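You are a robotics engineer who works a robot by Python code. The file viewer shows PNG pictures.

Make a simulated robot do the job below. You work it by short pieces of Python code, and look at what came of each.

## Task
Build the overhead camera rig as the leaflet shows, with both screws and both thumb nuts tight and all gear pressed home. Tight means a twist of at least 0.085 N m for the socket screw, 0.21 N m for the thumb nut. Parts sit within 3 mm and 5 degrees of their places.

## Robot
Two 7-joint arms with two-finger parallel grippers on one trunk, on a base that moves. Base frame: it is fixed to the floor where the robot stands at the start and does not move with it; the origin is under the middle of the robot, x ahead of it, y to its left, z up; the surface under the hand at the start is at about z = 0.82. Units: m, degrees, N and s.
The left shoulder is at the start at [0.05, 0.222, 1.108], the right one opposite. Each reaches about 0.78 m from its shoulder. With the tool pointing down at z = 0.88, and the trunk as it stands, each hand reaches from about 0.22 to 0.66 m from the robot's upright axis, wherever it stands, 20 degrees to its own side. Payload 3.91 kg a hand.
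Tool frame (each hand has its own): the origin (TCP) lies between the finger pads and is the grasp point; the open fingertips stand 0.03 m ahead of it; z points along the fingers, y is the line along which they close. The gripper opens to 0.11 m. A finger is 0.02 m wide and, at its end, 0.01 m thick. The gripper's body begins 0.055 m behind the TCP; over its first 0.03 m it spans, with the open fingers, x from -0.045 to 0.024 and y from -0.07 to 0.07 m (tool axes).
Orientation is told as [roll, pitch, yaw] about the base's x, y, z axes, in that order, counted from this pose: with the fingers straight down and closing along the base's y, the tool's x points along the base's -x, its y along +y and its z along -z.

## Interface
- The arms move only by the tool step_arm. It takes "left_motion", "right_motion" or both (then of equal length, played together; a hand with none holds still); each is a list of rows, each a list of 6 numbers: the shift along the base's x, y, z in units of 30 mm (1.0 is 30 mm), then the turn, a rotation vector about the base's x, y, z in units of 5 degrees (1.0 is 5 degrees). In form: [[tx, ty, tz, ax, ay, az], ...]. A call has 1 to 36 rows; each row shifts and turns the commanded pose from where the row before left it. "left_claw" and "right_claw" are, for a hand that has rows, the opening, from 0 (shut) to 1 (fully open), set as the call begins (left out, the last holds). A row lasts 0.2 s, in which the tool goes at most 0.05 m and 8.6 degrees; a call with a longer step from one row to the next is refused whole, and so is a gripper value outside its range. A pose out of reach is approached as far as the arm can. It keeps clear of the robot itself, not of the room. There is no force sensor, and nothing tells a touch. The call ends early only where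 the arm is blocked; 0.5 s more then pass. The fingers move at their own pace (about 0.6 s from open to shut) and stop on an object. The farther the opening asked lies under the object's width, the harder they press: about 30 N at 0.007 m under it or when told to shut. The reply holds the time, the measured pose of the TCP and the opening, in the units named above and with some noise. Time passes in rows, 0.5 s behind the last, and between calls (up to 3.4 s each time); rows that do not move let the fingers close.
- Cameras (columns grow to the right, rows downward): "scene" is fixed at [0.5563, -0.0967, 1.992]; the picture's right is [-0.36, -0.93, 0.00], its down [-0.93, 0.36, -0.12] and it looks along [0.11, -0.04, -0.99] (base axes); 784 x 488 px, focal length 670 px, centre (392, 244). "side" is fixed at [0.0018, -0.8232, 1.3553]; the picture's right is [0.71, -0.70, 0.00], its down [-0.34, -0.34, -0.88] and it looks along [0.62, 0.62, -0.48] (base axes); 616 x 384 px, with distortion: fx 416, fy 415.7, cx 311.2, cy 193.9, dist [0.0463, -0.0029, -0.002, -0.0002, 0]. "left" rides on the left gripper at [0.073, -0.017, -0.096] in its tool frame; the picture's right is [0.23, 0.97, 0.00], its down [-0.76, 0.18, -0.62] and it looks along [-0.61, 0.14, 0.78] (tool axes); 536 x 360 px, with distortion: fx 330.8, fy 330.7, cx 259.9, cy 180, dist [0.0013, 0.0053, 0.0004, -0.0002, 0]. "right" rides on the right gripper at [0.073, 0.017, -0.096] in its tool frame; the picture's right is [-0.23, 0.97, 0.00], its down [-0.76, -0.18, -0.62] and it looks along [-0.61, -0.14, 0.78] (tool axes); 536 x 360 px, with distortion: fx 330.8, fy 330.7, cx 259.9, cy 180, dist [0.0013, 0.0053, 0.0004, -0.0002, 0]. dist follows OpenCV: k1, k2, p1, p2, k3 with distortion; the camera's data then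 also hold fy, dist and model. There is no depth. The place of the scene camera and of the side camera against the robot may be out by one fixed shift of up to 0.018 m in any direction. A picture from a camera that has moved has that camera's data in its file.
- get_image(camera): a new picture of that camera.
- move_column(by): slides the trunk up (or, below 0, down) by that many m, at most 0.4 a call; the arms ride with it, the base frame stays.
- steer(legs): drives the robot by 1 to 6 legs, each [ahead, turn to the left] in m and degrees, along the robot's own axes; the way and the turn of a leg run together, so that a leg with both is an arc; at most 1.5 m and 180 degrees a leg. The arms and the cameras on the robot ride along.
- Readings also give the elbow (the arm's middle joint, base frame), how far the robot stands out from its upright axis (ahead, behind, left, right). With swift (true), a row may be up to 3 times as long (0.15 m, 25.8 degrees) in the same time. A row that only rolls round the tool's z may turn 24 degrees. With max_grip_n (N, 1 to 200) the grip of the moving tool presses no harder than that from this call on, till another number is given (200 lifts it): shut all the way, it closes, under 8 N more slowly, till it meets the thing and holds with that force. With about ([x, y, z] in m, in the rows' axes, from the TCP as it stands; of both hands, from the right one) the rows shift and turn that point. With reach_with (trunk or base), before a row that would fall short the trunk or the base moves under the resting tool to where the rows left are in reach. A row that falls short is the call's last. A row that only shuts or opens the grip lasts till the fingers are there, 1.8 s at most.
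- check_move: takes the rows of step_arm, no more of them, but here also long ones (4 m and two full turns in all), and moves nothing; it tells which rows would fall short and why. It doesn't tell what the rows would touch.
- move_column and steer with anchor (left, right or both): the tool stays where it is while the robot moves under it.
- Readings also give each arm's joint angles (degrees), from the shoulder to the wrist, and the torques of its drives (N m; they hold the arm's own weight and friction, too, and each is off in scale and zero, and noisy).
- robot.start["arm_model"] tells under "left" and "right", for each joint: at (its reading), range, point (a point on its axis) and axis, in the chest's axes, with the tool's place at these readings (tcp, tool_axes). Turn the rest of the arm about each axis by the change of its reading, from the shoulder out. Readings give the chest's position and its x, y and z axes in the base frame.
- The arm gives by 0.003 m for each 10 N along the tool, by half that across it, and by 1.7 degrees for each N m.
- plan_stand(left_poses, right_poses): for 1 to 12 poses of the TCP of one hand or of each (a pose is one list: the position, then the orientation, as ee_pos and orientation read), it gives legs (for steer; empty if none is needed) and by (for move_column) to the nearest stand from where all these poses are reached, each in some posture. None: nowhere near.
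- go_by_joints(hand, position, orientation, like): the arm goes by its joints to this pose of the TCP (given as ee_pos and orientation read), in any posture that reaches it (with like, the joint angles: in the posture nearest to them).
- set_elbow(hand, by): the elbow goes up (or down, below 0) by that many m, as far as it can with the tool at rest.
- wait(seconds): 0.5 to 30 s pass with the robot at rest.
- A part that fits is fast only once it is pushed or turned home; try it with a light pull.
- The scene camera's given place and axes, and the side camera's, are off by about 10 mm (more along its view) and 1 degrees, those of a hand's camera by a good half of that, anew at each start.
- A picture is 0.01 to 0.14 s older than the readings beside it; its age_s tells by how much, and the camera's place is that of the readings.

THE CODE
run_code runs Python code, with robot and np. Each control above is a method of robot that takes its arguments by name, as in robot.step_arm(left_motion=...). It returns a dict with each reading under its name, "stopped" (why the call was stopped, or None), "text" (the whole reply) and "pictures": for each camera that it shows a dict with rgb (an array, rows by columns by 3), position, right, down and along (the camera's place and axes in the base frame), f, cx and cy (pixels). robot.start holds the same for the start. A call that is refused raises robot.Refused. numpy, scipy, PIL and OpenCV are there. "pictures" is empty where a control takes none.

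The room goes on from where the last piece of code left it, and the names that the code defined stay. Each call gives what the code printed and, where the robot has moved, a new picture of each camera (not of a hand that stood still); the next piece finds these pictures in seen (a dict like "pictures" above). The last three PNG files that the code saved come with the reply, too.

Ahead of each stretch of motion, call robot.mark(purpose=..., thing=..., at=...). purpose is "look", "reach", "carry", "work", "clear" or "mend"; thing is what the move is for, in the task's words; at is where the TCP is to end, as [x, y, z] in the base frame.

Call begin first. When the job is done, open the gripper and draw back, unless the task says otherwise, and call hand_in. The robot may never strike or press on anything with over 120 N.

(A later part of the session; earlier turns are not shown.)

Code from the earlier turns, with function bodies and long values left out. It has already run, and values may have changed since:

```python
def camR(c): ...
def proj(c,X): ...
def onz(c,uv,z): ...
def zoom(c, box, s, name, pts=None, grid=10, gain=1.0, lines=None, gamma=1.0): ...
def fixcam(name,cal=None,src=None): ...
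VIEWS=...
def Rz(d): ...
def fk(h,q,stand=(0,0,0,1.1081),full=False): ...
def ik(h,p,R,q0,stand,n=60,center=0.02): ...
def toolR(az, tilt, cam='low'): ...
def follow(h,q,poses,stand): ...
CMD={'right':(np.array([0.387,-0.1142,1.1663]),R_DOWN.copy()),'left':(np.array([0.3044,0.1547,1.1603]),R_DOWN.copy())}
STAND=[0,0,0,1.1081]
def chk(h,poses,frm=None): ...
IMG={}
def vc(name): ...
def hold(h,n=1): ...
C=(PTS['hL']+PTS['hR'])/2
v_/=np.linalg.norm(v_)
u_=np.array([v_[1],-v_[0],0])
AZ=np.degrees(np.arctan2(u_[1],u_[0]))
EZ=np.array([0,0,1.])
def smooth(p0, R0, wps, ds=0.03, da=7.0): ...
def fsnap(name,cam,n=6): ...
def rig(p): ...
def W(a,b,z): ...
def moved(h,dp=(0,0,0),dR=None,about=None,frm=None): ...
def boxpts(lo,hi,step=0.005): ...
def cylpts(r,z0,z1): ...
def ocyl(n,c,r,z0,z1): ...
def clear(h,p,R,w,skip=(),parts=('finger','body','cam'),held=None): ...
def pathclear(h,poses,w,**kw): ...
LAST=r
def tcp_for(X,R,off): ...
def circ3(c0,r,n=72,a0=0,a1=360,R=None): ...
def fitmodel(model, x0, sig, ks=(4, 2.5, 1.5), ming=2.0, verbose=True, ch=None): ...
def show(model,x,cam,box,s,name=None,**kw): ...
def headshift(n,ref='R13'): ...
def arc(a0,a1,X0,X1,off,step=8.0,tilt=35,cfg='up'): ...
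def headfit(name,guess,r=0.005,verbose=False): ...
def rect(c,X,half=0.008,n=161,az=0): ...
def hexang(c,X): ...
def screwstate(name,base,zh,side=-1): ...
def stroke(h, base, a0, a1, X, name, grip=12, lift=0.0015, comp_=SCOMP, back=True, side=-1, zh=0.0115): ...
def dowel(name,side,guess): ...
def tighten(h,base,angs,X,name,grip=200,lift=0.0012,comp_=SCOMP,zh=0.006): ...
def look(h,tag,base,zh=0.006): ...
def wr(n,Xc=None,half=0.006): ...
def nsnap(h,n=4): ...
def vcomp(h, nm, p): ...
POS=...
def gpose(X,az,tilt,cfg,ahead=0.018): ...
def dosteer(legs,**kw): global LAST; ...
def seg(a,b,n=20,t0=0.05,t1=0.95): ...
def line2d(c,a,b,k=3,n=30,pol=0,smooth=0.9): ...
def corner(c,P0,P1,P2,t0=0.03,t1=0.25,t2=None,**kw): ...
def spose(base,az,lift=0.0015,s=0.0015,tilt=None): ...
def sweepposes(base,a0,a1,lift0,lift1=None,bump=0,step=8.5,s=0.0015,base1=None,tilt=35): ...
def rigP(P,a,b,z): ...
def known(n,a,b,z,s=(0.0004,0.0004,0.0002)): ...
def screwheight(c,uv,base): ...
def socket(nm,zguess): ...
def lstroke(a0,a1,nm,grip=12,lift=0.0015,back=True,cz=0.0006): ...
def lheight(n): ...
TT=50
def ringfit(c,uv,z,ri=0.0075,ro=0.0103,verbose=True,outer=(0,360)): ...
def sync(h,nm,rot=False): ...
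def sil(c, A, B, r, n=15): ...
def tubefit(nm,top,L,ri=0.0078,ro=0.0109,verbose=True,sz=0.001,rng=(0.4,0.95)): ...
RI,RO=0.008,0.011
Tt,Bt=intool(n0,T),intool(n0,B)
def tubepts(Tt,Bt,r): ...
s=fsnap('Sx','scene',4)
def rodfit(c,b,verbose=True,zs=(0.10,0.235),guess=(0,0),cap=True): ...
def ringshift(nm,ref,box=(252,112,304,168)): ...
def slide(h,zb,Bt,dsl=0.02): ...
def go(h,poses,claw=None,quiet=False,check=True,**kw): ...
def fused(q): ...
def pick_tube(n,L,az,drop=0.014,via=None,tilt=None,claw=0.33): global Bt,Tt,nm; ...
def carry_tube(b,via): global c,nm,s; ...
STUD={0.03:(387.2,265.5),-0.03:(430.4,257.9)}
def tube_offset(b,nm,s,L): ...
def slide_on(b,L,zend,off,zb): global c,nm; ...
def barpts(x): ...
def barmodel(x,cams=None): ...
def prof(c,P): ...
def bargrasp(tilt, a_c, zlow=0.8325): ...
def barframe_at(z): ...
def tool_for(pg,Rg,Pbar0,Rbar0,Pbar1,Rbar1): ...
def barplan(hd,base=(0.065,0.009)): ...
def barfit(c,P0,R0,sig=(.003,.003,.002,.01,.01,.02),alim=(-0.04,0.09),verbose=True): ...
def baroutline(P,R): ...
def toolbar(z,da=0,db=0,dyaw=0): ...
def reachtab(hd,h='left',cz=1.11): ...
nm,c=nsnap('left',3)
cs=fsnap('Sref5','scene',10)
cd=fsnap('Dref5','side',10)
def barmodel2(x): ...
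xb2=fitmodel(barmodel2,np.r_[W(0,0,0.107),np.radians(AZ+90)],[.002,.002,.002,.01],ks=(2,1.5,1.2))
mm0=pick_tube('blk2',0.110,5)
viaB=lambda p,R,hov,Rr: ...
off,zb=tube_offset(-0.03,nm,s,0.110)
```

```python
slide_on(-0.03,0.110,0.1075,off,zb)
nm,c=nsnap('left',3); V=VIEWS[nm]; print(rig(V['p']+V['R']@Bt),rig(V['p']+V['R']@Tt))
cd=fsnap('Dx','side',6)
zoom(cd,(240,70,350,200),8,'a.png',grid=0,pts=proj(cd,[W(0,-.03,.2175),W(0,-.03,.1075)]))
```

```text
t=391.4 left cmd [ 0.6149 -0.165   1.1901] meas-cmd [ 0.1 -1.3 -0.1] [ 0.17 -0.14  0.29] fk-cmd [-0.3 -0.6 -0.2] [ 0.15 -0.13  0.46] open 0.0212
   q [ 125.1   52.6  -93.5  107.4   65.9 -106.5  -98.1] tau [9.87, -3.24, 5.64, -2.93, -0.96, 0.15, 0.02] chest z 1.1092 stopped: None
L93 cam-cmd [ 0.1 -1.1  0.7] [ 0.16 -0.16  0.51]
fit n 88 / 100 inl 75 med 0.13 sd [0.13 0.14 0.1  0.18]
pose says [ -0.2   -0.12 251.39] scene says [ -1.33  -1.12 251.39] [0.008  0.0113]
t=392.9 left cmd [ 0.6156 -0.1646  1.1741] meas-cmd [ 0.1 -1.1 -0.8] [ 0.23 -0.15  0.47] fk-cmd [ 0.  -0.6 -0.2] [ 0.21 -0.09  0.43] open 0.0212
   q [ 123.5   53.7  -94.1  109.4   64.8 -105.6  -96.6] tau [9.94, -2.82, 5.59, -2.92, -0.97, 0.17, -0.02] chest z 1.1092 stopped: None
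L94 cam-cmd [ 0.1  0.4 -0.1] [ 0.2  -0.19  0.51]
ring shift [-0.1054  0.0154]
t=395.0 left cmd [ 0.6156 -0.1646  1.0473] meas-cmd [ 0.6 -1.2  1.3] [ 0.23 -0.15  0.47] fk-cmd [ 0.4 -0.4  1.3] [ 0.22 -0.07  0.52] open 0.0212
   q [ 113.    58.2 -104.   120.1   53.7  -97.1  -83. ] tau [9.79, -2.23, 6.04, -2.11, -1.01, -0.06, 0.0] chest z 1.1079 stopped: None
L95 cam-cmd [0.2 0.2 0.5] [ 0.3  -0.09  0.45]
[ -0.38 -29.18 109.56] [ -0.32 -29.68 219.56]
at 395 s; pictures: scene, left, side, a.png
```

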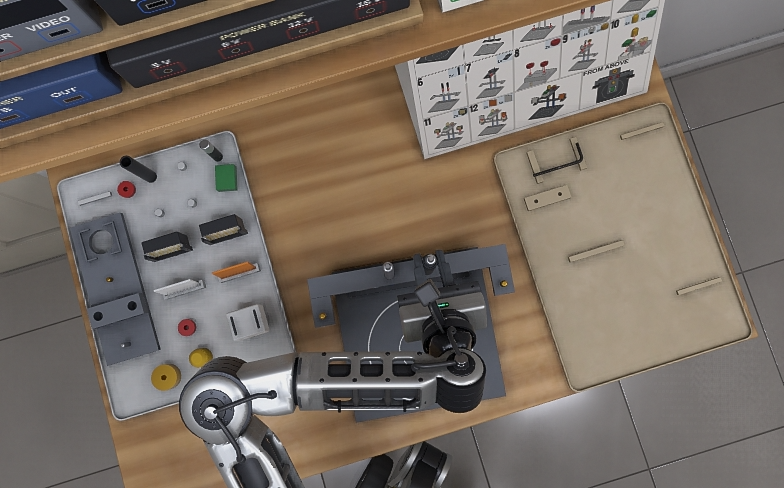

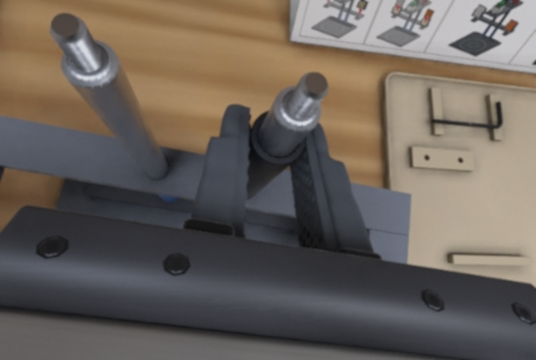

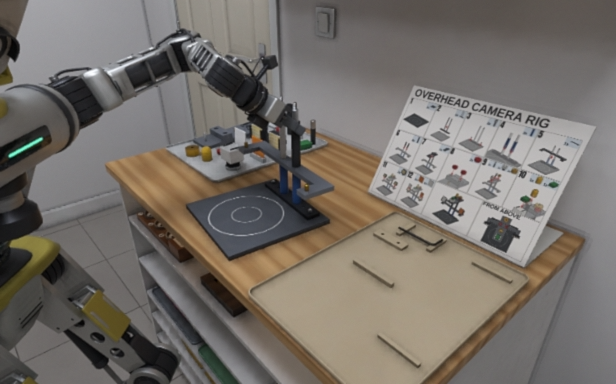

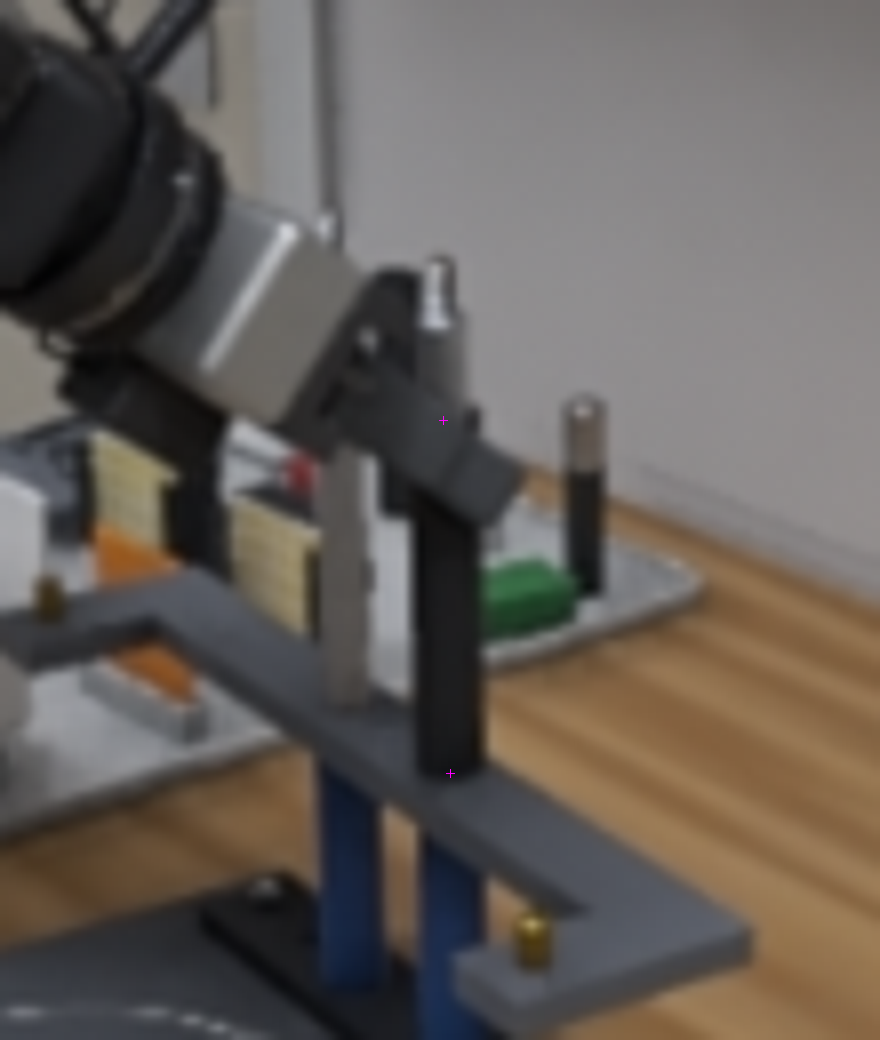

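```python
go('left',[moved('left',-EZ*0.001),moved('left',-EZ*0.002)],quiet=True)
robot.mark(purpose='clear',thing='black spacer',at=[float(v) for v in CMD['left'][0]-u_*0.035+EZ*0.02])
go('left',hold('left'),claw=0.33)
ocyl('blkR',W(0,-0.03,0),0.011,C[2]+0.107,C[2]+0.2175)
p,R=CMD['left']
via=[(p-u_*0.034+EZ*0.02,R),(p-u_*0.036+v_*0.07+EZ*0.025,toolR(AZ,46,'up')),(np.array([0.68,0.03,1.06]),toolR(0,46,'up'))]
pg,Rg=gpose(POS['blk1']-EZ*0.014,12,50,'up')
ps=smooth(p,R,via+[(pg+EZ*0.035,Rg)],ds=0.035)
Q,E=follow('left',np.array(LAST['left_joint angles']),ps,STAND); print(Q[:,3].max(),E.max(),np.abs(Q[:,5]).max(),[clear('left',pp,RR,0.036)[0] for pp,RR in ps])
assert Q[:,3].max()<141
robot.mark(purpose='reach',thing='black spacer',at=[float(v) for v in pg])
mm0=pick_tube('blk1',0.110,12,via=via)
```

```text
t=396.7 left cmd [ 0.6156 -0.1646  1.0453] meas-cmd [ 0.4 -1.1 -0.1] [ 0.19 -0.04  0.29] fk-cmd [ 0.3 -0.5  1.1] [ 0.25 -0.09  0.49] open 0.0361
   q [ 112.7   58.2 -104.1  120.2   53.4  -97.   -82.8] tau [9.8, -2.72, 5.92, -1.97, -0.87, -0.05, -0.04] chest z 1.1079 stopped: None
133.31047389287102 0.00016108362327117874 102.43640210225767 [0.0143, 0.0123, 0.0205, 0.012, 0.0316, 0.0442, 0.0526, 0.0717, 0.0921, 0.1106, 0.1086, 0.1109, 0.1028, 0.0932, 0.0881, 0.0607, 0.0297, 0.0081]
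clear ((0.0118, 'finger', 'rodL'), 2) (0.0457, 'body', 'lamp1')
t=401.0 left cmd [0.9547 0.2192 0.9711] meas-cmd [-0.4 -2.3 -0.2] [-0.02  0.1   0.5 ] fk-cmd [ 0.2 -1.  -0.1] [-0.04  0.03  0.47] open 0.0361
   q [ 101.    82.5 -109.1   48.9   63.7  -43.6 -135.2] tau [6.25, -3.49, 4.71, -1.74, -0.42, 0.67, -0.06] chest z 1.1127 stopped: None
L96 cam-cmd [ 0.6 -0.2  0.1] [-0.11  0.03  0.52]
fit n 100 / 100 inl 99 med 0.10 sd [0.04 0.04 0.04 0.04]
[0.9726 0.2229 0.9334] [0.0081 0.0109] [0.9742 0.2234 0.9334]
t=402.4 left cmd [0.9591 0.2201 0.931 ] meas-cmd [ 0.8 -1.   0.3] [0.04 0.11 0.48] fk-cmd [ 0.2  0.3 -0.4] [-0.03  0.09  0.47] open 0.0361
   q [  93.    79.8 -111.1   44.4   68.5  -36.3 -132.8] tau [6.81, -1.5, 4.31, -2.58, -0.42, 0.6, 0.02] chest z 1.1127 stopped: None
L97 cam-cmd [0.2 1.3 0.1] [0.04 0.08 0.54]
fit n 127 / 128 inl 120 med 0.15 sd [0.16 0.05 0.36 0.15 0.14]
in hand [0.9728 0.2234 0.9333] [ 0.0106 -0.0002  0.009 ] [-0.0737 -0.0002  0.0797]
t=403.6 left cmd [0.9591 0.2201 0.931 ] meas-cmd [ 0.8 -1.   0.4] [0.04 0.11 0.48] fk-cmd [ 0.3  0.4 -0.3] [-0.01  0.05  0.51] open 0.0208
   q [  93.    79.8 -111.1   44.4   68.4  -36.3 -132.7] tau [6.87, -1.3, 4.44, -2.32, -0.44, 0.57, -0.01] chest z 1.1127 stopped: None
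at 404 s; pictures: scene, left, side
```

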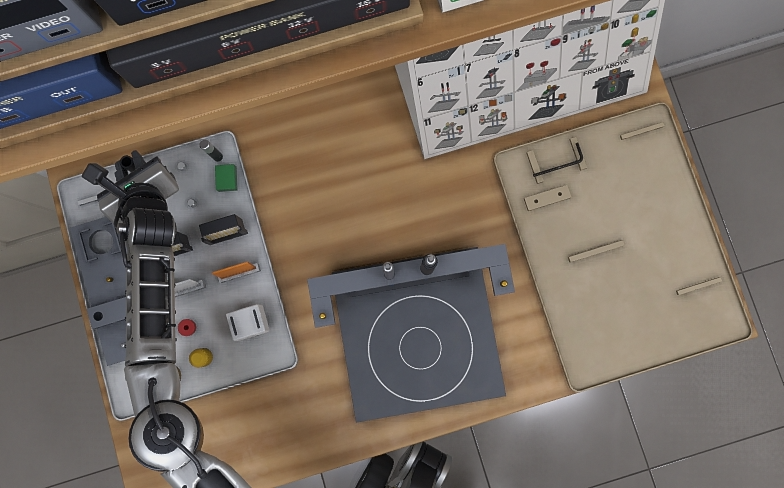

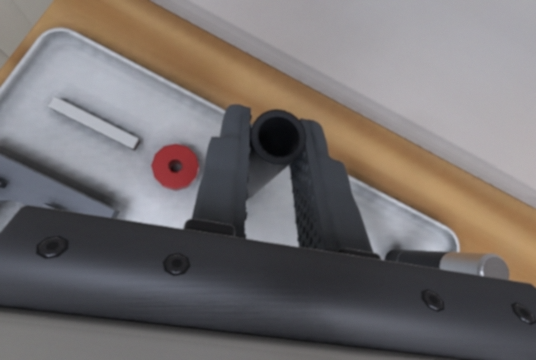

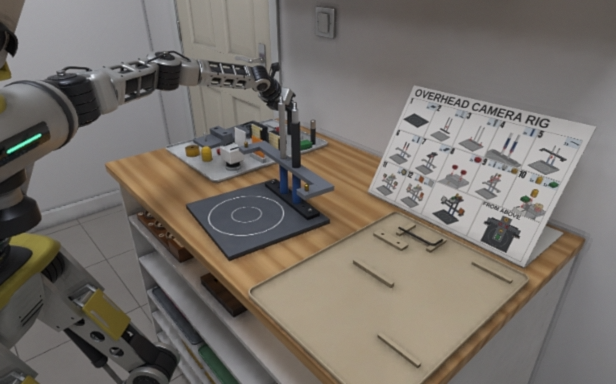

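```python
robot.mark(purpose='carry',thing='black spacer',at=[float(v) for v in tcp_for(W(0,0.03,0.1075),toolR(AZ,TT,'up'),Bt)])
viaB=lambda p,R,hov,Rr:[(np.array([0.90,0.20,1.06]),toolR(6,50,'up')),(np.array([0.73,0.06,1.19]),toolR(-5,50,'up'))]
hov=tcp_for(W(0,0.03,.273),toolR(AZ,TT,'up'),Bt); q,e=ik('left',hov+EZ*0.015+v_*0.04,toolR(AZ,TT,'up'),np.array([124.5,51,-89.5,103.6,65.5,-108.9,-101.6]),STAND); print(np.round(q),e)
carry_tube(0.03,viaB)
off,zb=tube_offset(0.03,nm,s,0.110); print(off,zb)
```

```text
[ 136.   68.  -94.  112.   70. -109. -112.] 0.00011695149629183064
19 ((0.0107, 'held', 'rodL'), 17)
t=407.9 left cmd [ 0.6284 -0.1066  1.212 ] meas-cmd [ 0.7 -0.9 -0.6] [ 0.13 -0.03  0.42] fk-cmd [0.5 0.3 0. ] [0.15 0.06 0.4 ] open 0.0208
   q [ 122.5   62.1  -83.2  111.3   64.8 -111.4 -107. ] tau [8.11, -3.7, 5.05, -2.31, -0.88, 0.36, -0.08] chest z 1.1123 stopped: None
L98 cam-cmd [1.1 0.6 1.1] [ 0.11 -0.02  0.33]
fit n 85 / 100 inl 67 med 0.34 sd [0.13 0.17 0.14 0.14]
pose says [  1.67   0.78 273.11] scene says [  2.49   0.14 273.11] [0.0091 0.0091]
[0.0021 0.0005] 0.2731078234414226
at 408 s; pictures: scene, left, side, a.png, b.png
```

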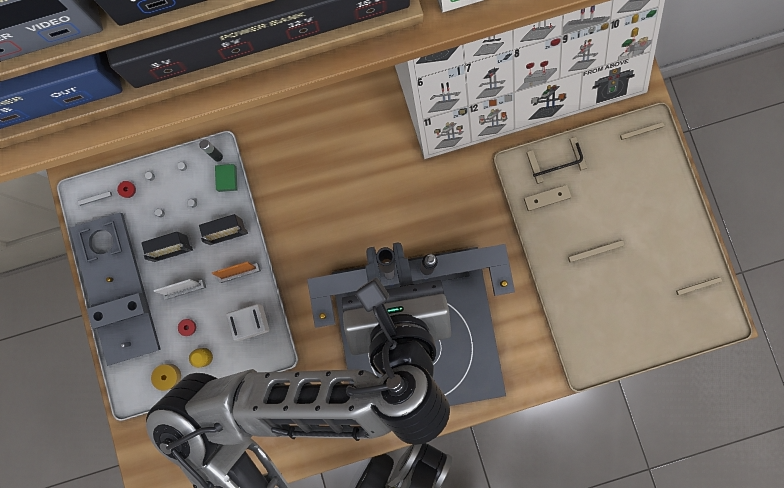

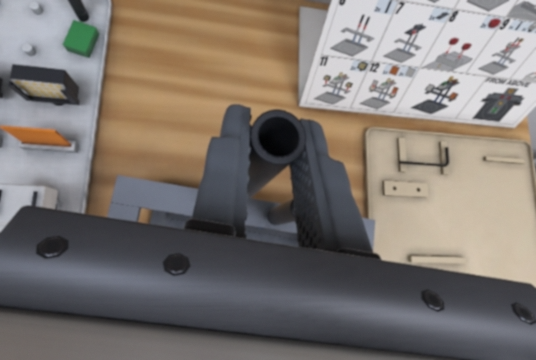

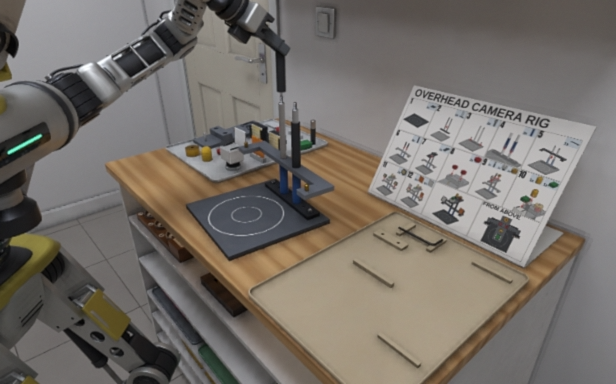

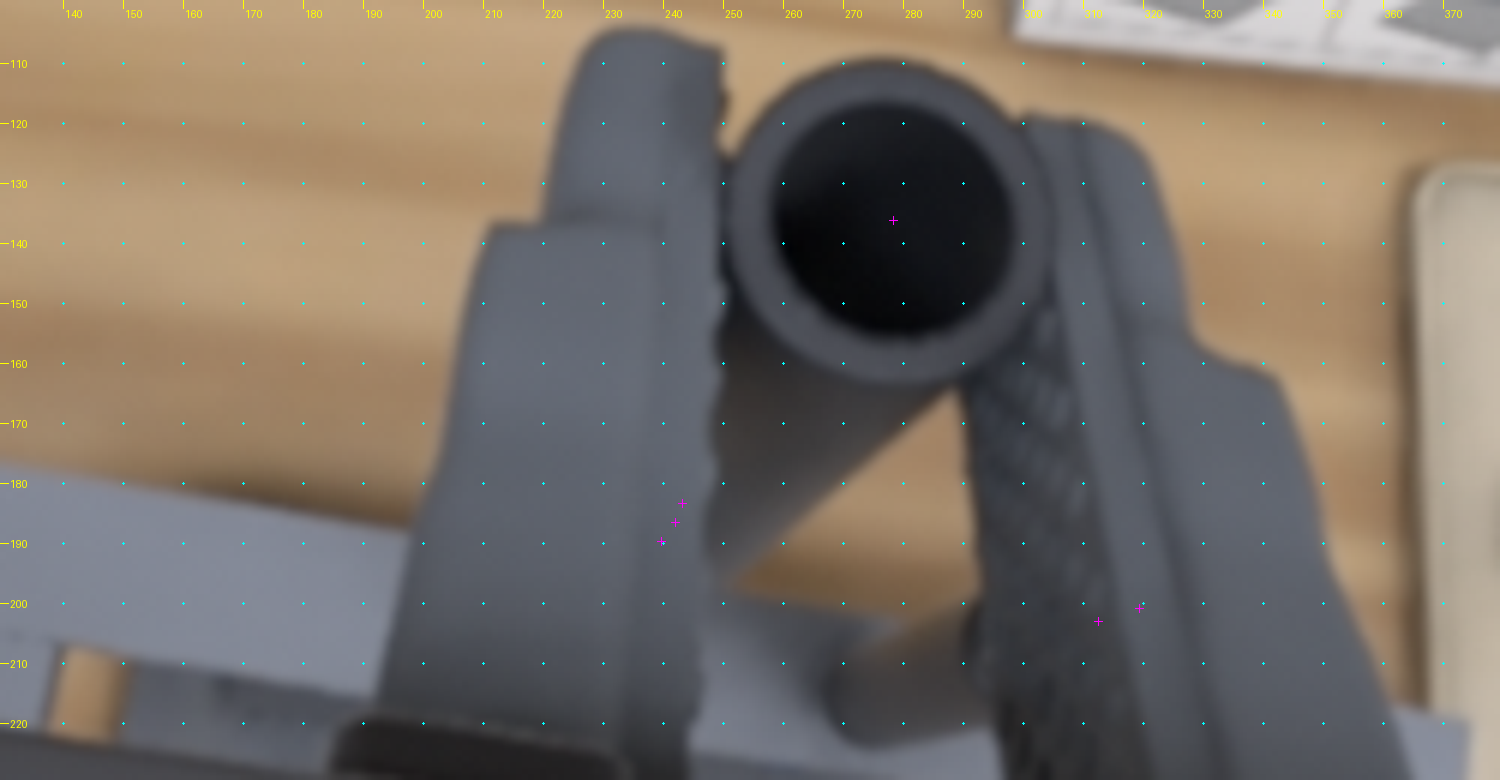

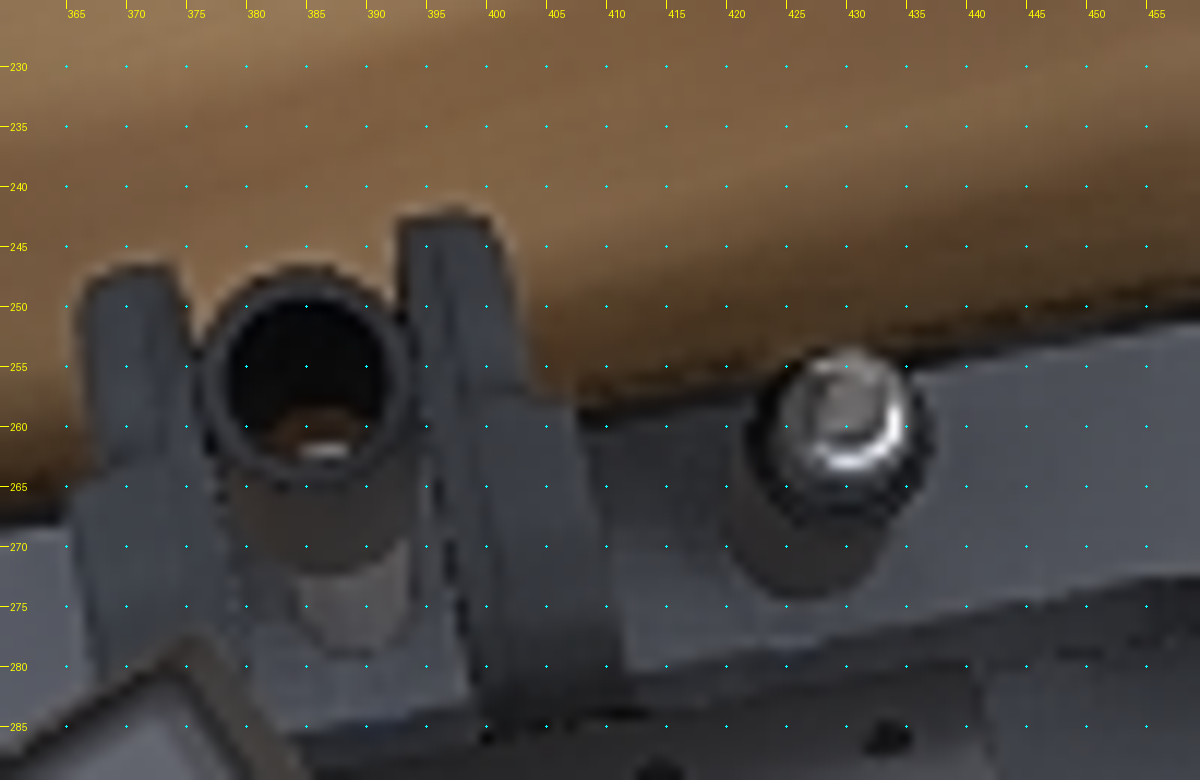

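```python
V=VIEWS[nm]; Tw=V['p']+V['R']@Tt; Bw=V['p']+V['R']@Bt
print(rig(onz(s,(384.9,255.7),Tw[2]))+rig(Bw)-rig(Tw)-rig(onz(s,STUD[0.03],C[2]+.263)))
slide_on(0.03,0.110,0.1065,np.array([0.0012,0.0004]),zb)
nm,c=nsnap('left',3); V=VIEWS[nm]; print(rig(V['p']+V['R']@Bt),rig(V['p']+V['R']@Tt))
cd=fsnap('Dx','side',6)
zoom(cd,(240,70,350,200),8,'a.png',grid=0,pts=proj(cd,[W(0,b,z) for b in(.03,-.03) for z in(.2175,.1075)]))
```

```text
[ 0.63  0.17 10.11]
t=409.0 left cmd [ 0.6272 -0.1068  1.1899] meas-cmd [ 0.2 -1.4 -0.4] [ 0.19 -0.04  0.39] fk-cmd [ 0.2  0.5 -0.2] [0.23 0.15 0.34] open 0.0208
   q [ 120.1   63.9  -83.8  114.7   63.9 -110.1 -104.6] tau [8.33, -3.25, 5.25, -2.36, -0.93, 0.31, 0.01] chest z 1.1123 stopped: None
L99 cam-cmd [-0.7 -0.   0.7] [0.18 0.04 0.28]
fit n 87 / 100 inl 59 med 0.40 sd [0.15 0.2  0.16 0.17]
pose says [ -0.35  -0.01 250.89] scene says [  1.55  -0.29 250.89] [0.0085 0.0088]
t=410.4 left cmd [ 0.6267 -0.1066  1.1739] meas-cmd [ 0.1 -0.5 -0.4] [ 0.19 -0.04  0.19] fk-cmd [-0.1  0.1  0.1] [ 0.08 -0.04  0.23] open 0.0208
   q [ 118.3   65.2  -84.3  117.1   62.8 -108.9 -102.9] tau [8.42, -3.3, 5.32, -2.66, -0.71, 0.14, 0.0] chest z 1.1122 stopped: None
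L100 cam-cmd [ 0.7  1.5 -0.1] [ 0.06 -0.04  0.27]
ring shift [-0.0516 -0.0537]
t=412.4 left cmd [ 0.6267 -0.1066  1.0463] meas-cmd [-0.5 -0.   0.8] [ 0.06 -0.01  0.44] fk-cmd [0.4 0.5 1.2] [ 0.03 -0.06  0.45] open 0.0208
   q [105.2  71.9 -93.9 128.2  49.9 -98.2 -90.2] tau [7.46, -2.94, 5.45, -0.55, -0.52, 0.23, -0.01] chest z 1.1111 stopped: None
L101 cam-cmd [ 0.   0.7 -0.1] [0.04 0.07 0.36]
[ -1.81  30.28 107.92] [ -1.75  30.2  217.92]
at 412 s; pictures: scene, left, side, a.png
```

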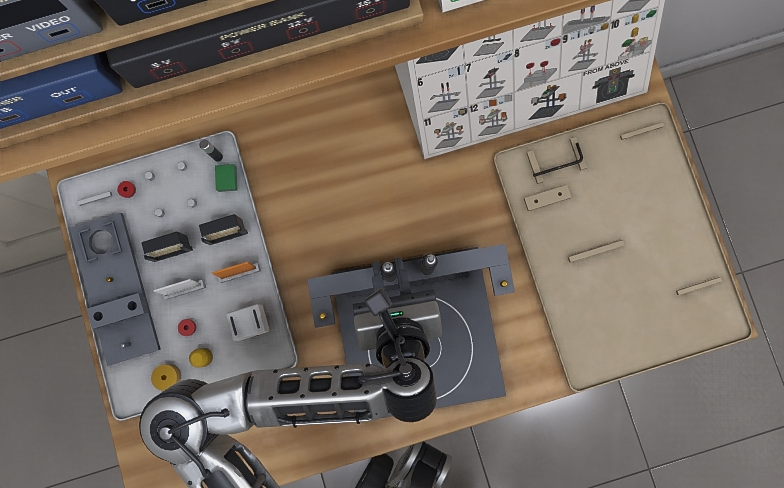

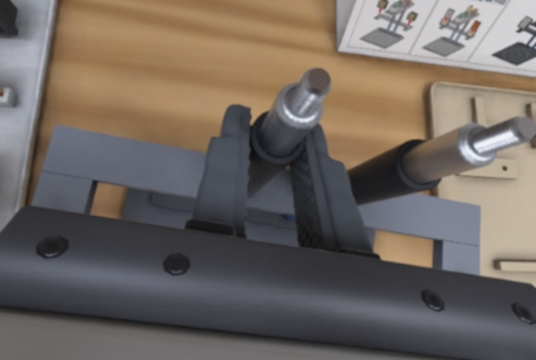

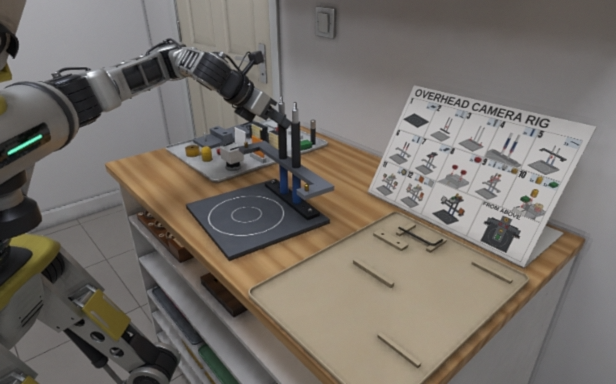

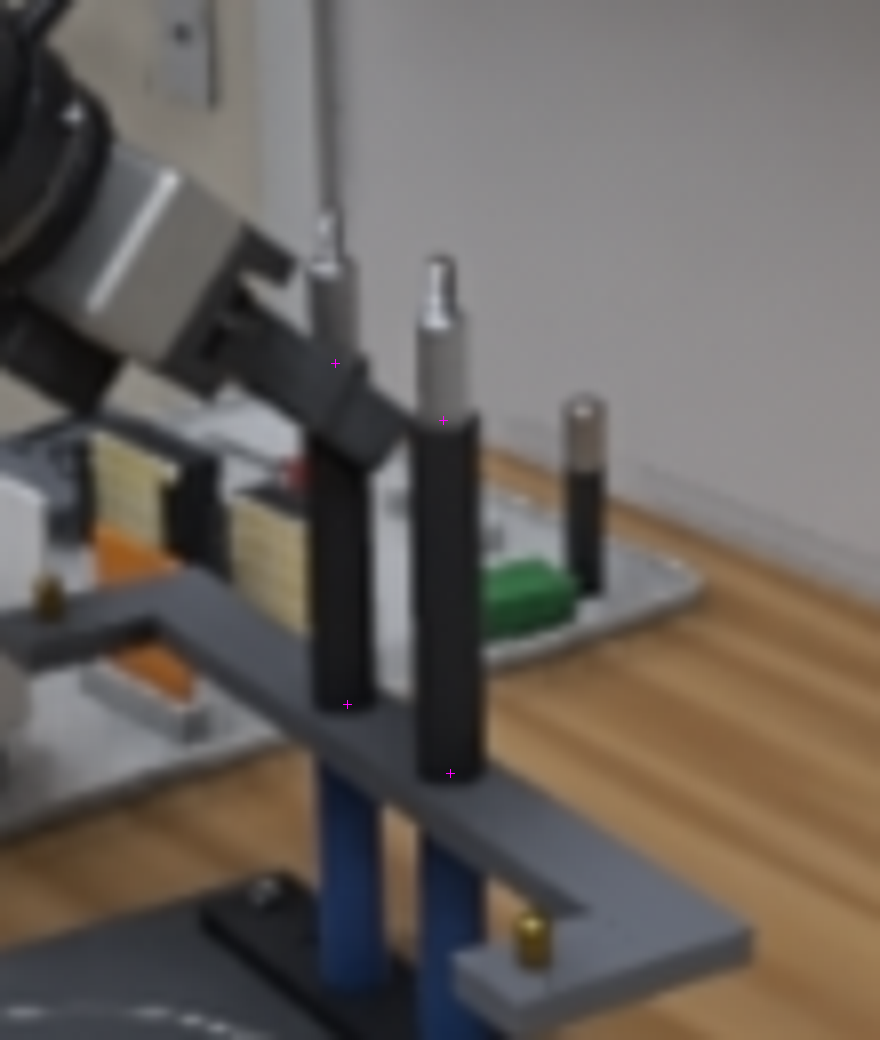

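```python
robot.mark(purpose='clear',thing='black spacer',at=[float(v) for v in CMD['left'][0]-u_*0.035+EZ*0.02])
go('left',hold('left'),claw=0.33)
ocyl('blkL',W(0,0.03,0),0.011,C[2]+0.107,C[2]+0.2175)
cs=fsnap('Sx','scene',16)
zoom(cs,(55,195,175,375),7,'a.png',grid=10,gamma=0.8)
zoom(cs,(410,0,665,160),6,'b.png',grid=0)
# which stored hand views show the head plate / leaflet largest
for tgt in(np.array([0.80,0.345,0.84]),np.array([0.83,-0.45,0.93])):
    o=[]
    for k in IMG:
        if k in VIEWS and 'p' in VIEWS[k]:
            c_=vc(k); d=(tgt-c_['position'])@camR(c_); uv=proj(c_,tgt)[0]
            if d[2]>0 and 30<uv[0]<506 and 10<uv[1]<220: o.append((round(d[2],2),k,uv.astype(int).tolist()))
    print(sorted(o)[:8])
```

```text
t=412.9 left cmd [ 0.6267 -0.1066  1.0463] meas-cmd [-0.8 -0.1  0.7] [ 0.06 -0.01  0.44] fk-cmd [-0.6  1.   0. ] [0.   0.12 0.47] open 0.0366
   q [105.1  72.  -93.9 128.4  50.  -98.2 -90. ] tau [8.35, -2.64, 5.79, -1.82, -0.85, -0.01, -0.08] chest z 1.1111 stopped: None
[]
[(np.float64(0.42), 'L69', [443, 38]), (np.float64(0.43), 'L78', [486, 49]), (np.float64(0.44), 'L68', [436, 46]), (np.float64(0.45), 'L77', [475, 56]), (np.float64(0.45), 'L94', [432, 50]), (np.float64(0.46), 'L100', [470, 58]), (np.float64(0.46), 'L67', [423, 55]), (np.float64(0.47), 'L76', [463, 63])]
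at 413 s; pictures: scene, left, side, a.png, b.png
```

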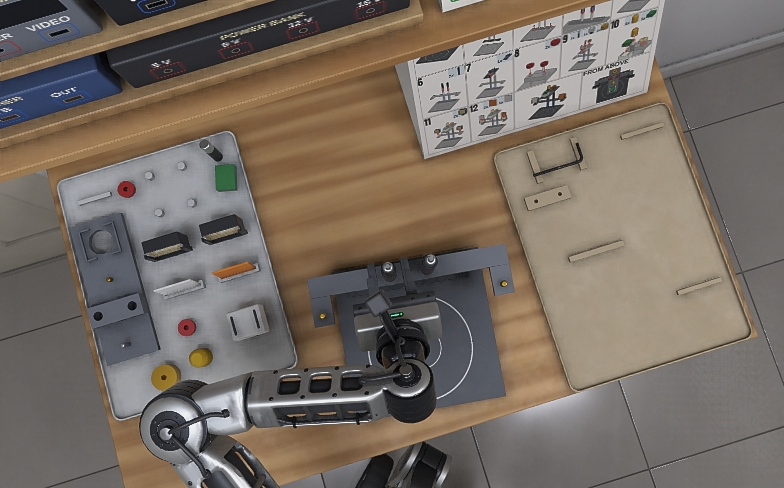

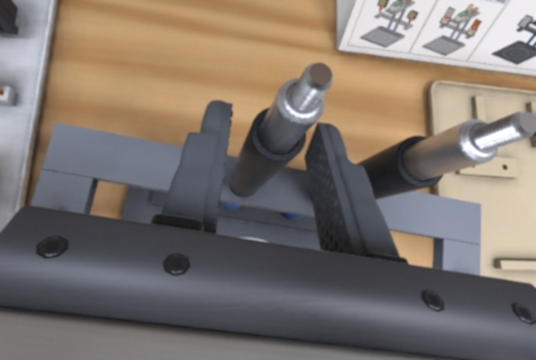

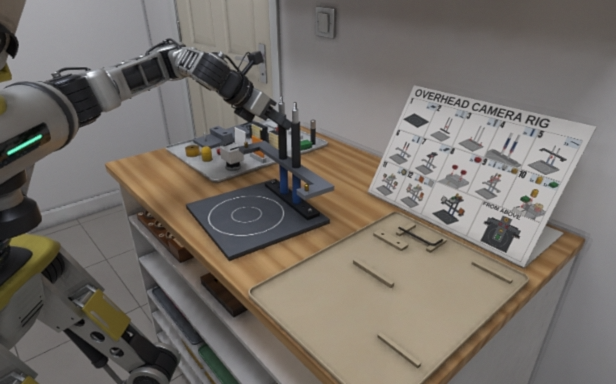

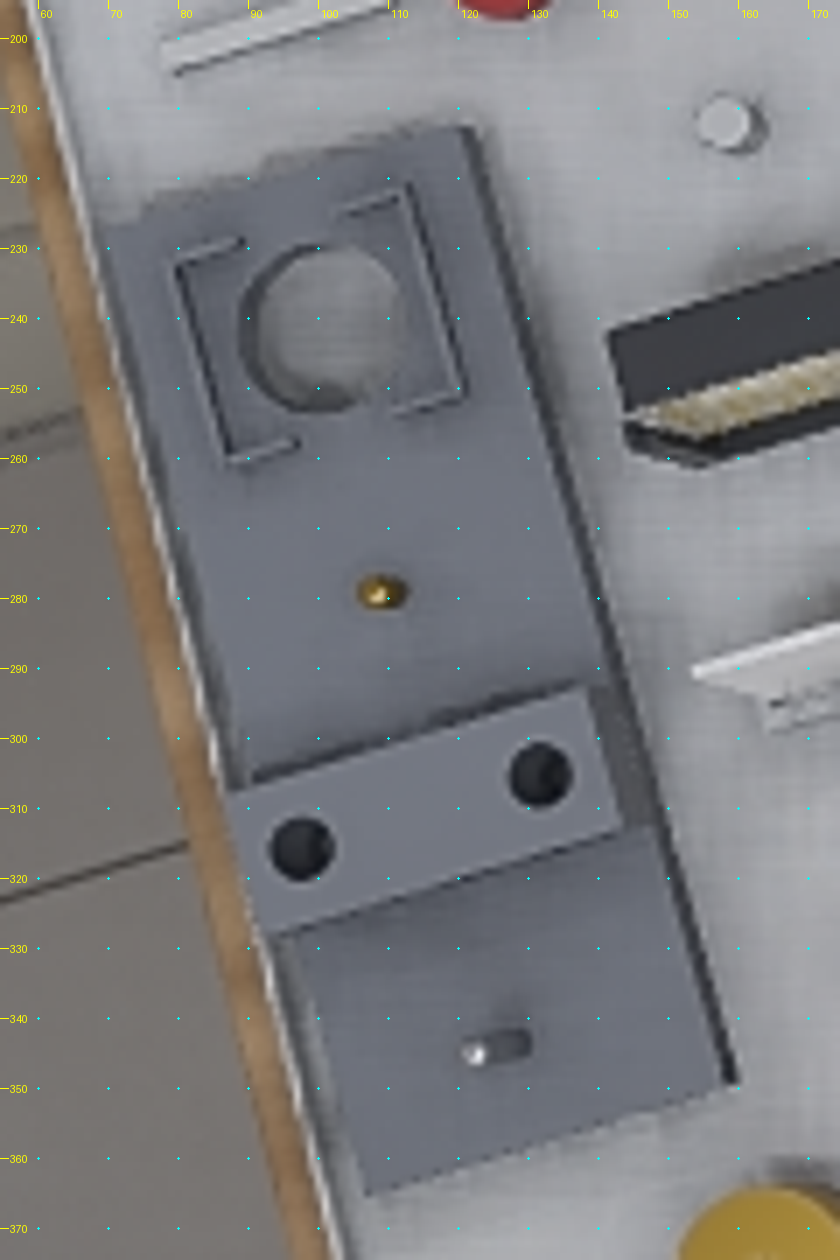

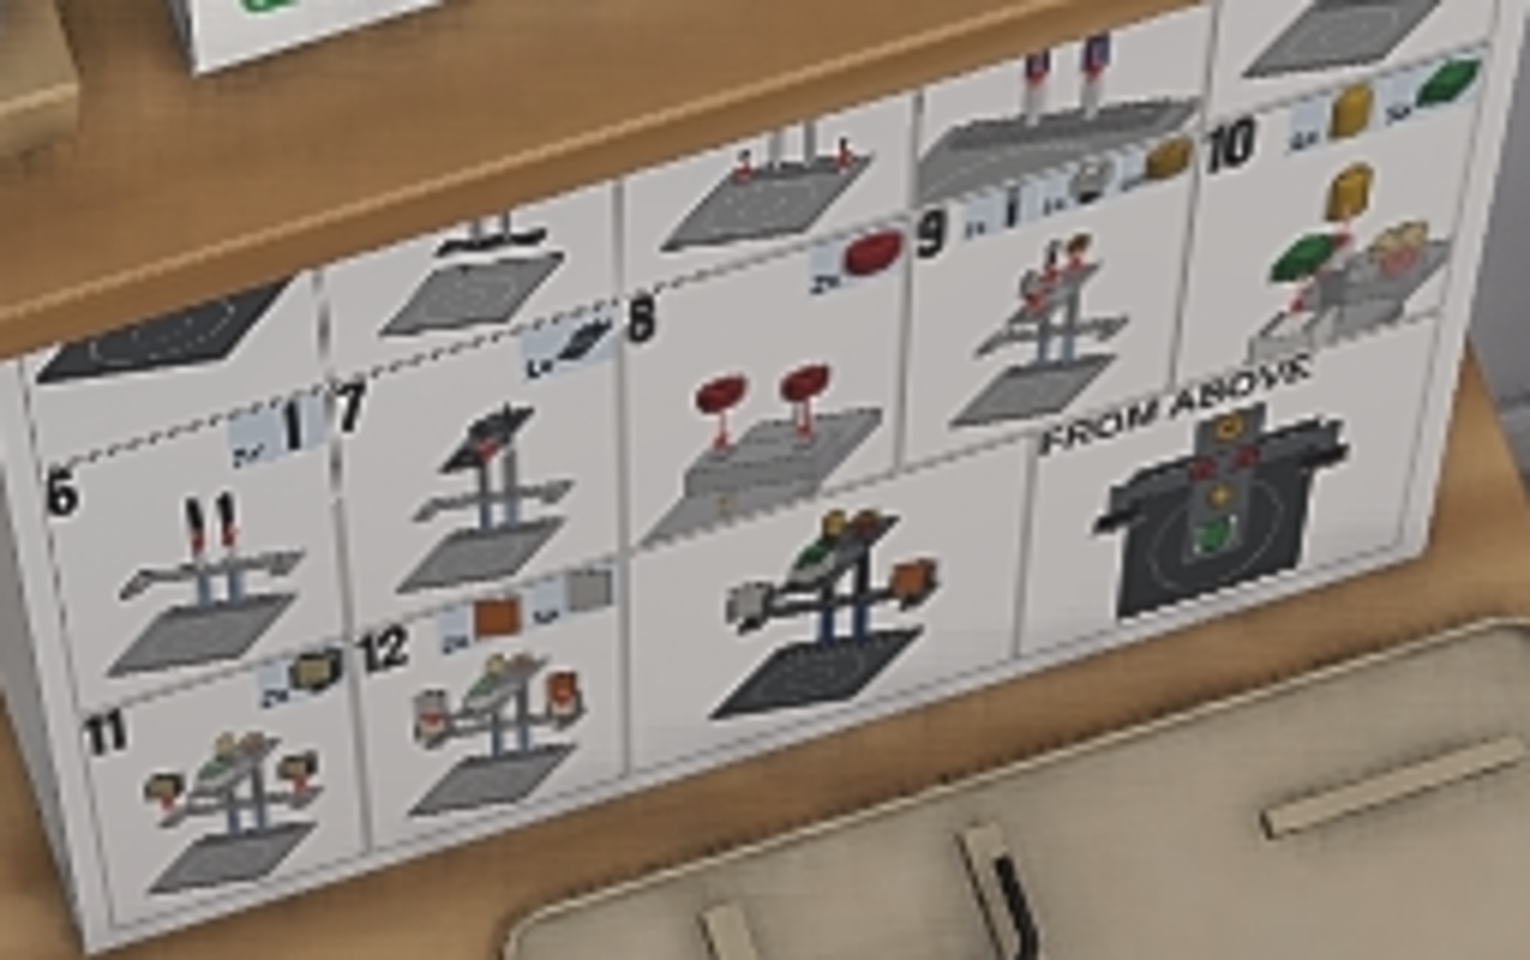

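```python
cd=fsnap('Dx','side',10); cdr=fixcam('side',src=IMG['Dref5']) 
def headmodel(x):
    # x: cx,cy,ztop,az, block half len (a), half width(b), a_front, a_back, drop to plate top
    P=barpts(np.r_[x[:4],0]); ba,bw,af,ab,dz=x[4:9]
    E=[seg(P(ba,-bw),P(ba,bw),20),seg(P(-ba,-bw),P(-ba,bw),20),seg(P(-ba,-bw),P(ba,-bw),10),seg(P(-ba,bw),P(ba,bw),10),circ3(P(0,.03),0.0082,30),circ3(P(0,-.03),0.0082,30),
       seg(P(ba+.01,-bw,-dz),P(af,-bw,-dz),30),seg(P(ab,-bw,-dz),P(-ba-.01,-bw,-dz),15),seg(P(af,-bw,-dz),P(af,bw,-dz),20),seg(P(ab,-bw,-dz),P(ab,bw,-dz),20),seg(P(ba+.01,bw,-dz),P(af,bw,-dz),30),seg(P(ab,bw,-dz),P(-ba-.01,bw,-dz),15)]
    return [(cs,e,0) for e in E]
xh=fitmodel(headmodel,[0.7646,0.346,0.8605,np.radians(-4.6),0.018,0.045,0.165,-0.085,0.025],[.002,.002,.0005,.02,.001,.001,.005,.005,.003],ks=(2.5,1.5,1.2)); print(xh,np.degrees(xh[3]))
show(headmodel,xh,cs,(55,195,175,375),7,'a.png',grid=0,gamma=0.8)
Ph=barpts(np.r_[xh[:4],0]); AZH=np.degrees(xh[3]); Rh0=Rz(AZH)
for n_,uv,z in(('stud',(108.5,279.3),0.847),('pin',(122.3,345),0.870),('pocket hole',(101,241.3),0.835)): print(n_,(onz(cs,uv,z)-Ph(0,0))@Rh0)
zoom(cdr,(190,115,270,160),16,'b.png',grid=5,gamma=0.8,pts=proj(cdr,[Ph(a,b) for a in(-.018,.018) for b in(-.045,.045)]+[Ph(-.085,b,z) for b in(-.045,.045) for z in(-.025,-.033)]))
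```

```text
fit n 206 / 250 inl 190 med 0.22 sd [0.16 0.28 0.5  2.62 0.16 0.26 0.66 0.3  0.79]
[ 0.7631  0.3465  0.8605 -0.0686  0.0179  0.0473  0.172  -0.0843  0.0261] -3.92895640970838
stud [ 0.0575  0.0019 -0.0135]
pin [-0.0611 -0.0014  0.0095]
pocket hole [ 0.1289  0.0023 -0.0255]
at 413 s; pictures: a.png, b.png
```

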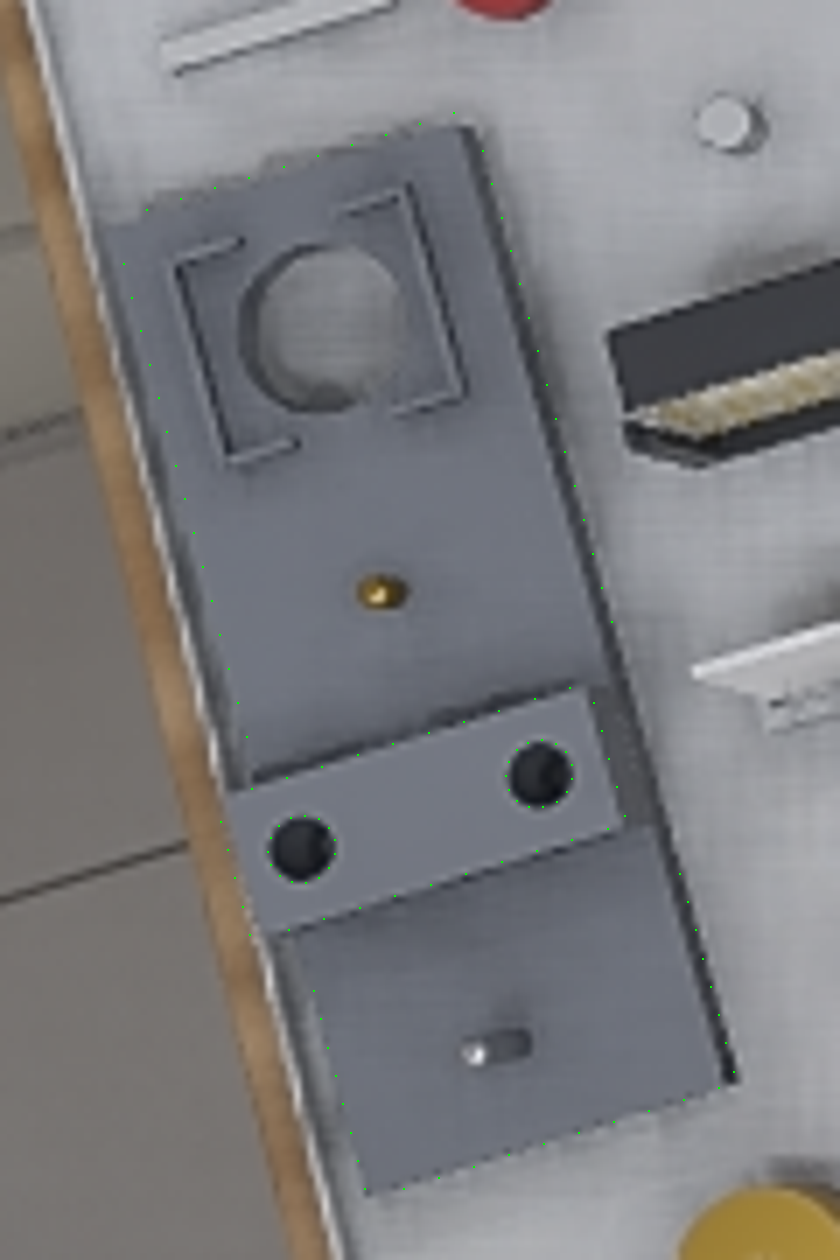

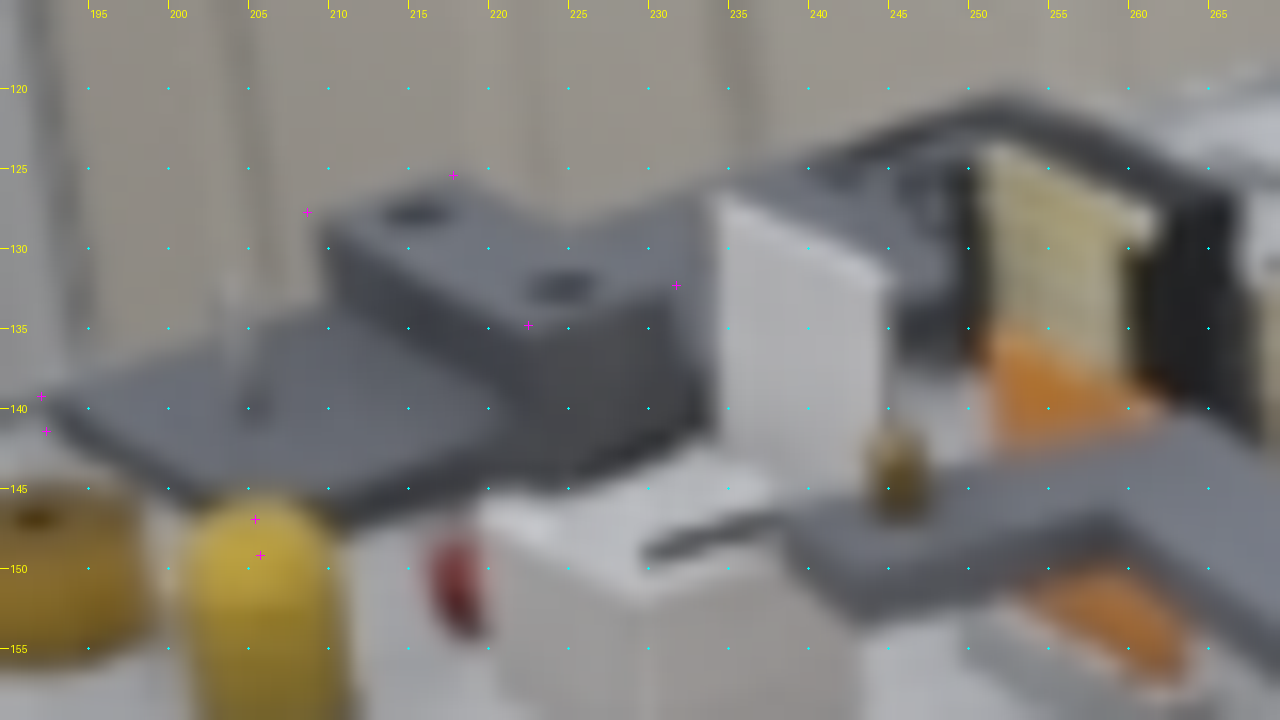

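```python
AZH=-2.9; Rh0=Rz(AZH); PH0=np.array([0.7631,0.3465,0.8605])
headloc=np.vstack([boxpts([-.085,-.045,-.033],[.172,.045,-.020],0.007),boxpts([-.018,-.045,-.033],[.018,.045,0],0.007),cylpts(0.004,-0.025,0.01)+[-0.061,0,0],cylpts(0.005,-0.025,-0.012)+[0.057,0,0]])
Rgh=toolR(AZH+90,0,'up'); pgh=PH0+EZ*(0.030-0.021)
p,R=CMD['left']
A=smooth(p,R,[(p-u_*0.034+EZ*0.02,R),(p-u_*0.034+v_*0.06+EZ*0.03,toolR(AZ+8,42,'up')),(np.array([0.68,0.12,1.04]),toolR(35,20,'up')),(pgh+EZ*0.05,Rgh)],ds=0.04,da=8)
q0=np.array(LAST['left_joint angles']); Q,E=follow('left',q0,A,STAND); print(len(A),E.max(),np.round(Q[-1]),Q[:,3].max(),pathclear('left',A[1:],0.052))
PtH=Rgh.T@(PH0-pgh); RtH=Rgh.T@Rh0; heldH=PtH+headloc@RtH.T
def toolhead(z,da=0,db=0,dyaw=0):
    R=Rz(AZ+180+dyaw)@RtH.T; return W(da,db,z)-R@PtH,R
hov,Rv=toolhead(0.263+0.033+0.012)
def headpath(p,R):
    return smooth(p,R,[(p+EZ*0.03,R),(p+[-0.02,-0.01,0.11],Rz(15)@R),(np.array([0.68,0.19,1.09]),Rz(85)@R),(hov+v_*0.12+EZ*0.012,Rz(150)@R),(hov+v_*0.03+EZ*0.008,Rv),(hov,Rv)],ds=0.03,da=6.5)
B=headpath(pgh,Rgh)
Q2,E2=follow('left',Q[-1],[(pgh,Rgh)]+B,STAND); Q2=Q2[1:]
sk=('headplate','headblock','headpin','table','trayL')
def selfclear(h,q,X):
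    _,_,pts,_=fk(h,q,STAND,True); d=[]
    for a,b,r in((pts[1],pts[3],0.06),(pts[3],pts[5],0.055),(pts[3],pts[3],0.08),(pts[1],pts[1],0.09)):
        S_=a+(b-a)*np.linspace(0,1,15)[:,None]; d.append(np.linalg.norm(X[:,None]-S_[None],axis=2).min()-r)
    return round(min(d),3)
for (pp,RR),q in list(zip(B,Q2))[::2]: print(np.round(pp,3),np.round(q).astype(int),clear('left',pp,RR,0.036,held=heldH,skip=sk),selfclear('left',q,pp+heldH@RR.T))
print(len(B),E2.max())
```

```text
15 0.0001709034769642102 [ 64. 102. -75.  50. 101. -85. -94.] 133.32386408215658 ((0.0127, 'finger', 'rodL'), 0)
[0.763 0.346 0.899] [ 64 101 -80  50 104 -81 -94] (0.0257, 'held', 'cw') 0.144
[0.75  0.341 0.962] [ 62 106 -67  56  99 -91 -79] (0.039, 'held', 'white') 0.138
[0.735 0.329 0.998] [ 55 111 -59  63 102 -93 -64] (0.0658, 'held', 'white') 0.136
[0.721 0.309 1.024] [ 47 115 -54  69 107 -93 -47] (0.0884, 'held', 'white') 0.138
[0.708 0.282 1.044] [ 41 120 -49  75 112 -92 -29] (0.0836, 'body', 'shelf') 0.141
[0.696 0.251 1.061] [ 38 122 -45  81 115 -92 -11] (0.0814, 'body', 'shelf') 0.141
[0.686 0.217 1.077] [ 34 124 -39  85 117 -92   8] (0.082, 'body', 'shelf') 0.14
[0.679 0.184 1.093] [ 29 124 -32  87 119 -94  26] (0.0833, 'body', 'shelf') 0.138
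[0.674 0.148 1.111] [ 23 125 -22  87 121 -95  44] (0.0846, 'body', 'shelf') 0.138
[0.671 0.108 1.13 ] [ 14 125 -12  86 124 -97  61] (0.0847, 'body', 'shelf') 0.136
[0.668 0.064 1.146] [  4 126   0  84 126 -98  79] (0.0795, 'held', 'rodL') 0.119
[0.665 0.019 1.157] [ -6 128  11  81 127 -99  97] (0.0599, 'held', 'rodL') 0.107
[ 0.659 -0.029  1.16 ] [-16 131  22  78 128 -99 115] (0.0353, 'held', 'rodL') 0.113
[ 0.648 -0.083  1.158] [-25 135  31  75 129 -98 133] (0.0221, 'held', 'rodL') 0.122
[ 0.636 -0.139  1.148] [-34 140  39  71 129 -96 143] (0.0121, 'held', 'rodL') 0.135
29 0.00013048063763416686
at 413 s; pictures: none, as the robot has not moved
```

```python
robot.mark(purpose='reach',thing='head plate',at=[float(v) for v in pgh])
go('left',A[:3],quiet=True) if False else None
print(chk('left',A+[(pgh,Rgh)]+B))
# the fingers stay at 36 mm till they are past the rod, then open to 52 mm on the way
print([clear('left',pp,RR,0.052)[0] for pp,RR in A])
go('left',A,claw=0.47)
nm,c=nsnap('left',5); sync('left',nm,rot=True)
Ph=lambda a,b,z=0:PH0+Rh0@np.array([a,b,z])
zoom(c,(0,0,536,280),2.8,'a.png',grid=0,pts=proj(c,[Ph(a,b) for a in(-.018,.018) for b in(-.045,.045)]+[Ph(0,.03),Ph(0,-.03)]))
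```

```text
True
[0.0211, 0.0127, 0.0389, 0.0586, 0.068, 0.0809, 0.0916, 0.1042, 0.1098, 0.0944, 0.078, 0.0594, 0.0396, 0.038, 0.027]
t=416.5 left cmd [0.7631 0.3465 0.9195] meas-cmd [ 0.7 -1.  -1.1] [-0.19  0.21  0.1 ] fk-cmd [ 0.7 -0.6 -0.9] [-0.2   0.14  0.08] open 0.0515
   q [ 107.6  100.9 -100.7   49.3   83.4  -93.   -93.4] tau [1.34, -4.68, 4.8, -0.02, -0.18, -0.02, 0.0] chest z 1.1114 stopped: None
L102 cam-cmd [ 0.8  1.1 -0.6] [-0.16  0.25  0.16]
at 416 s; pictures: scene, left, side, a.png
```

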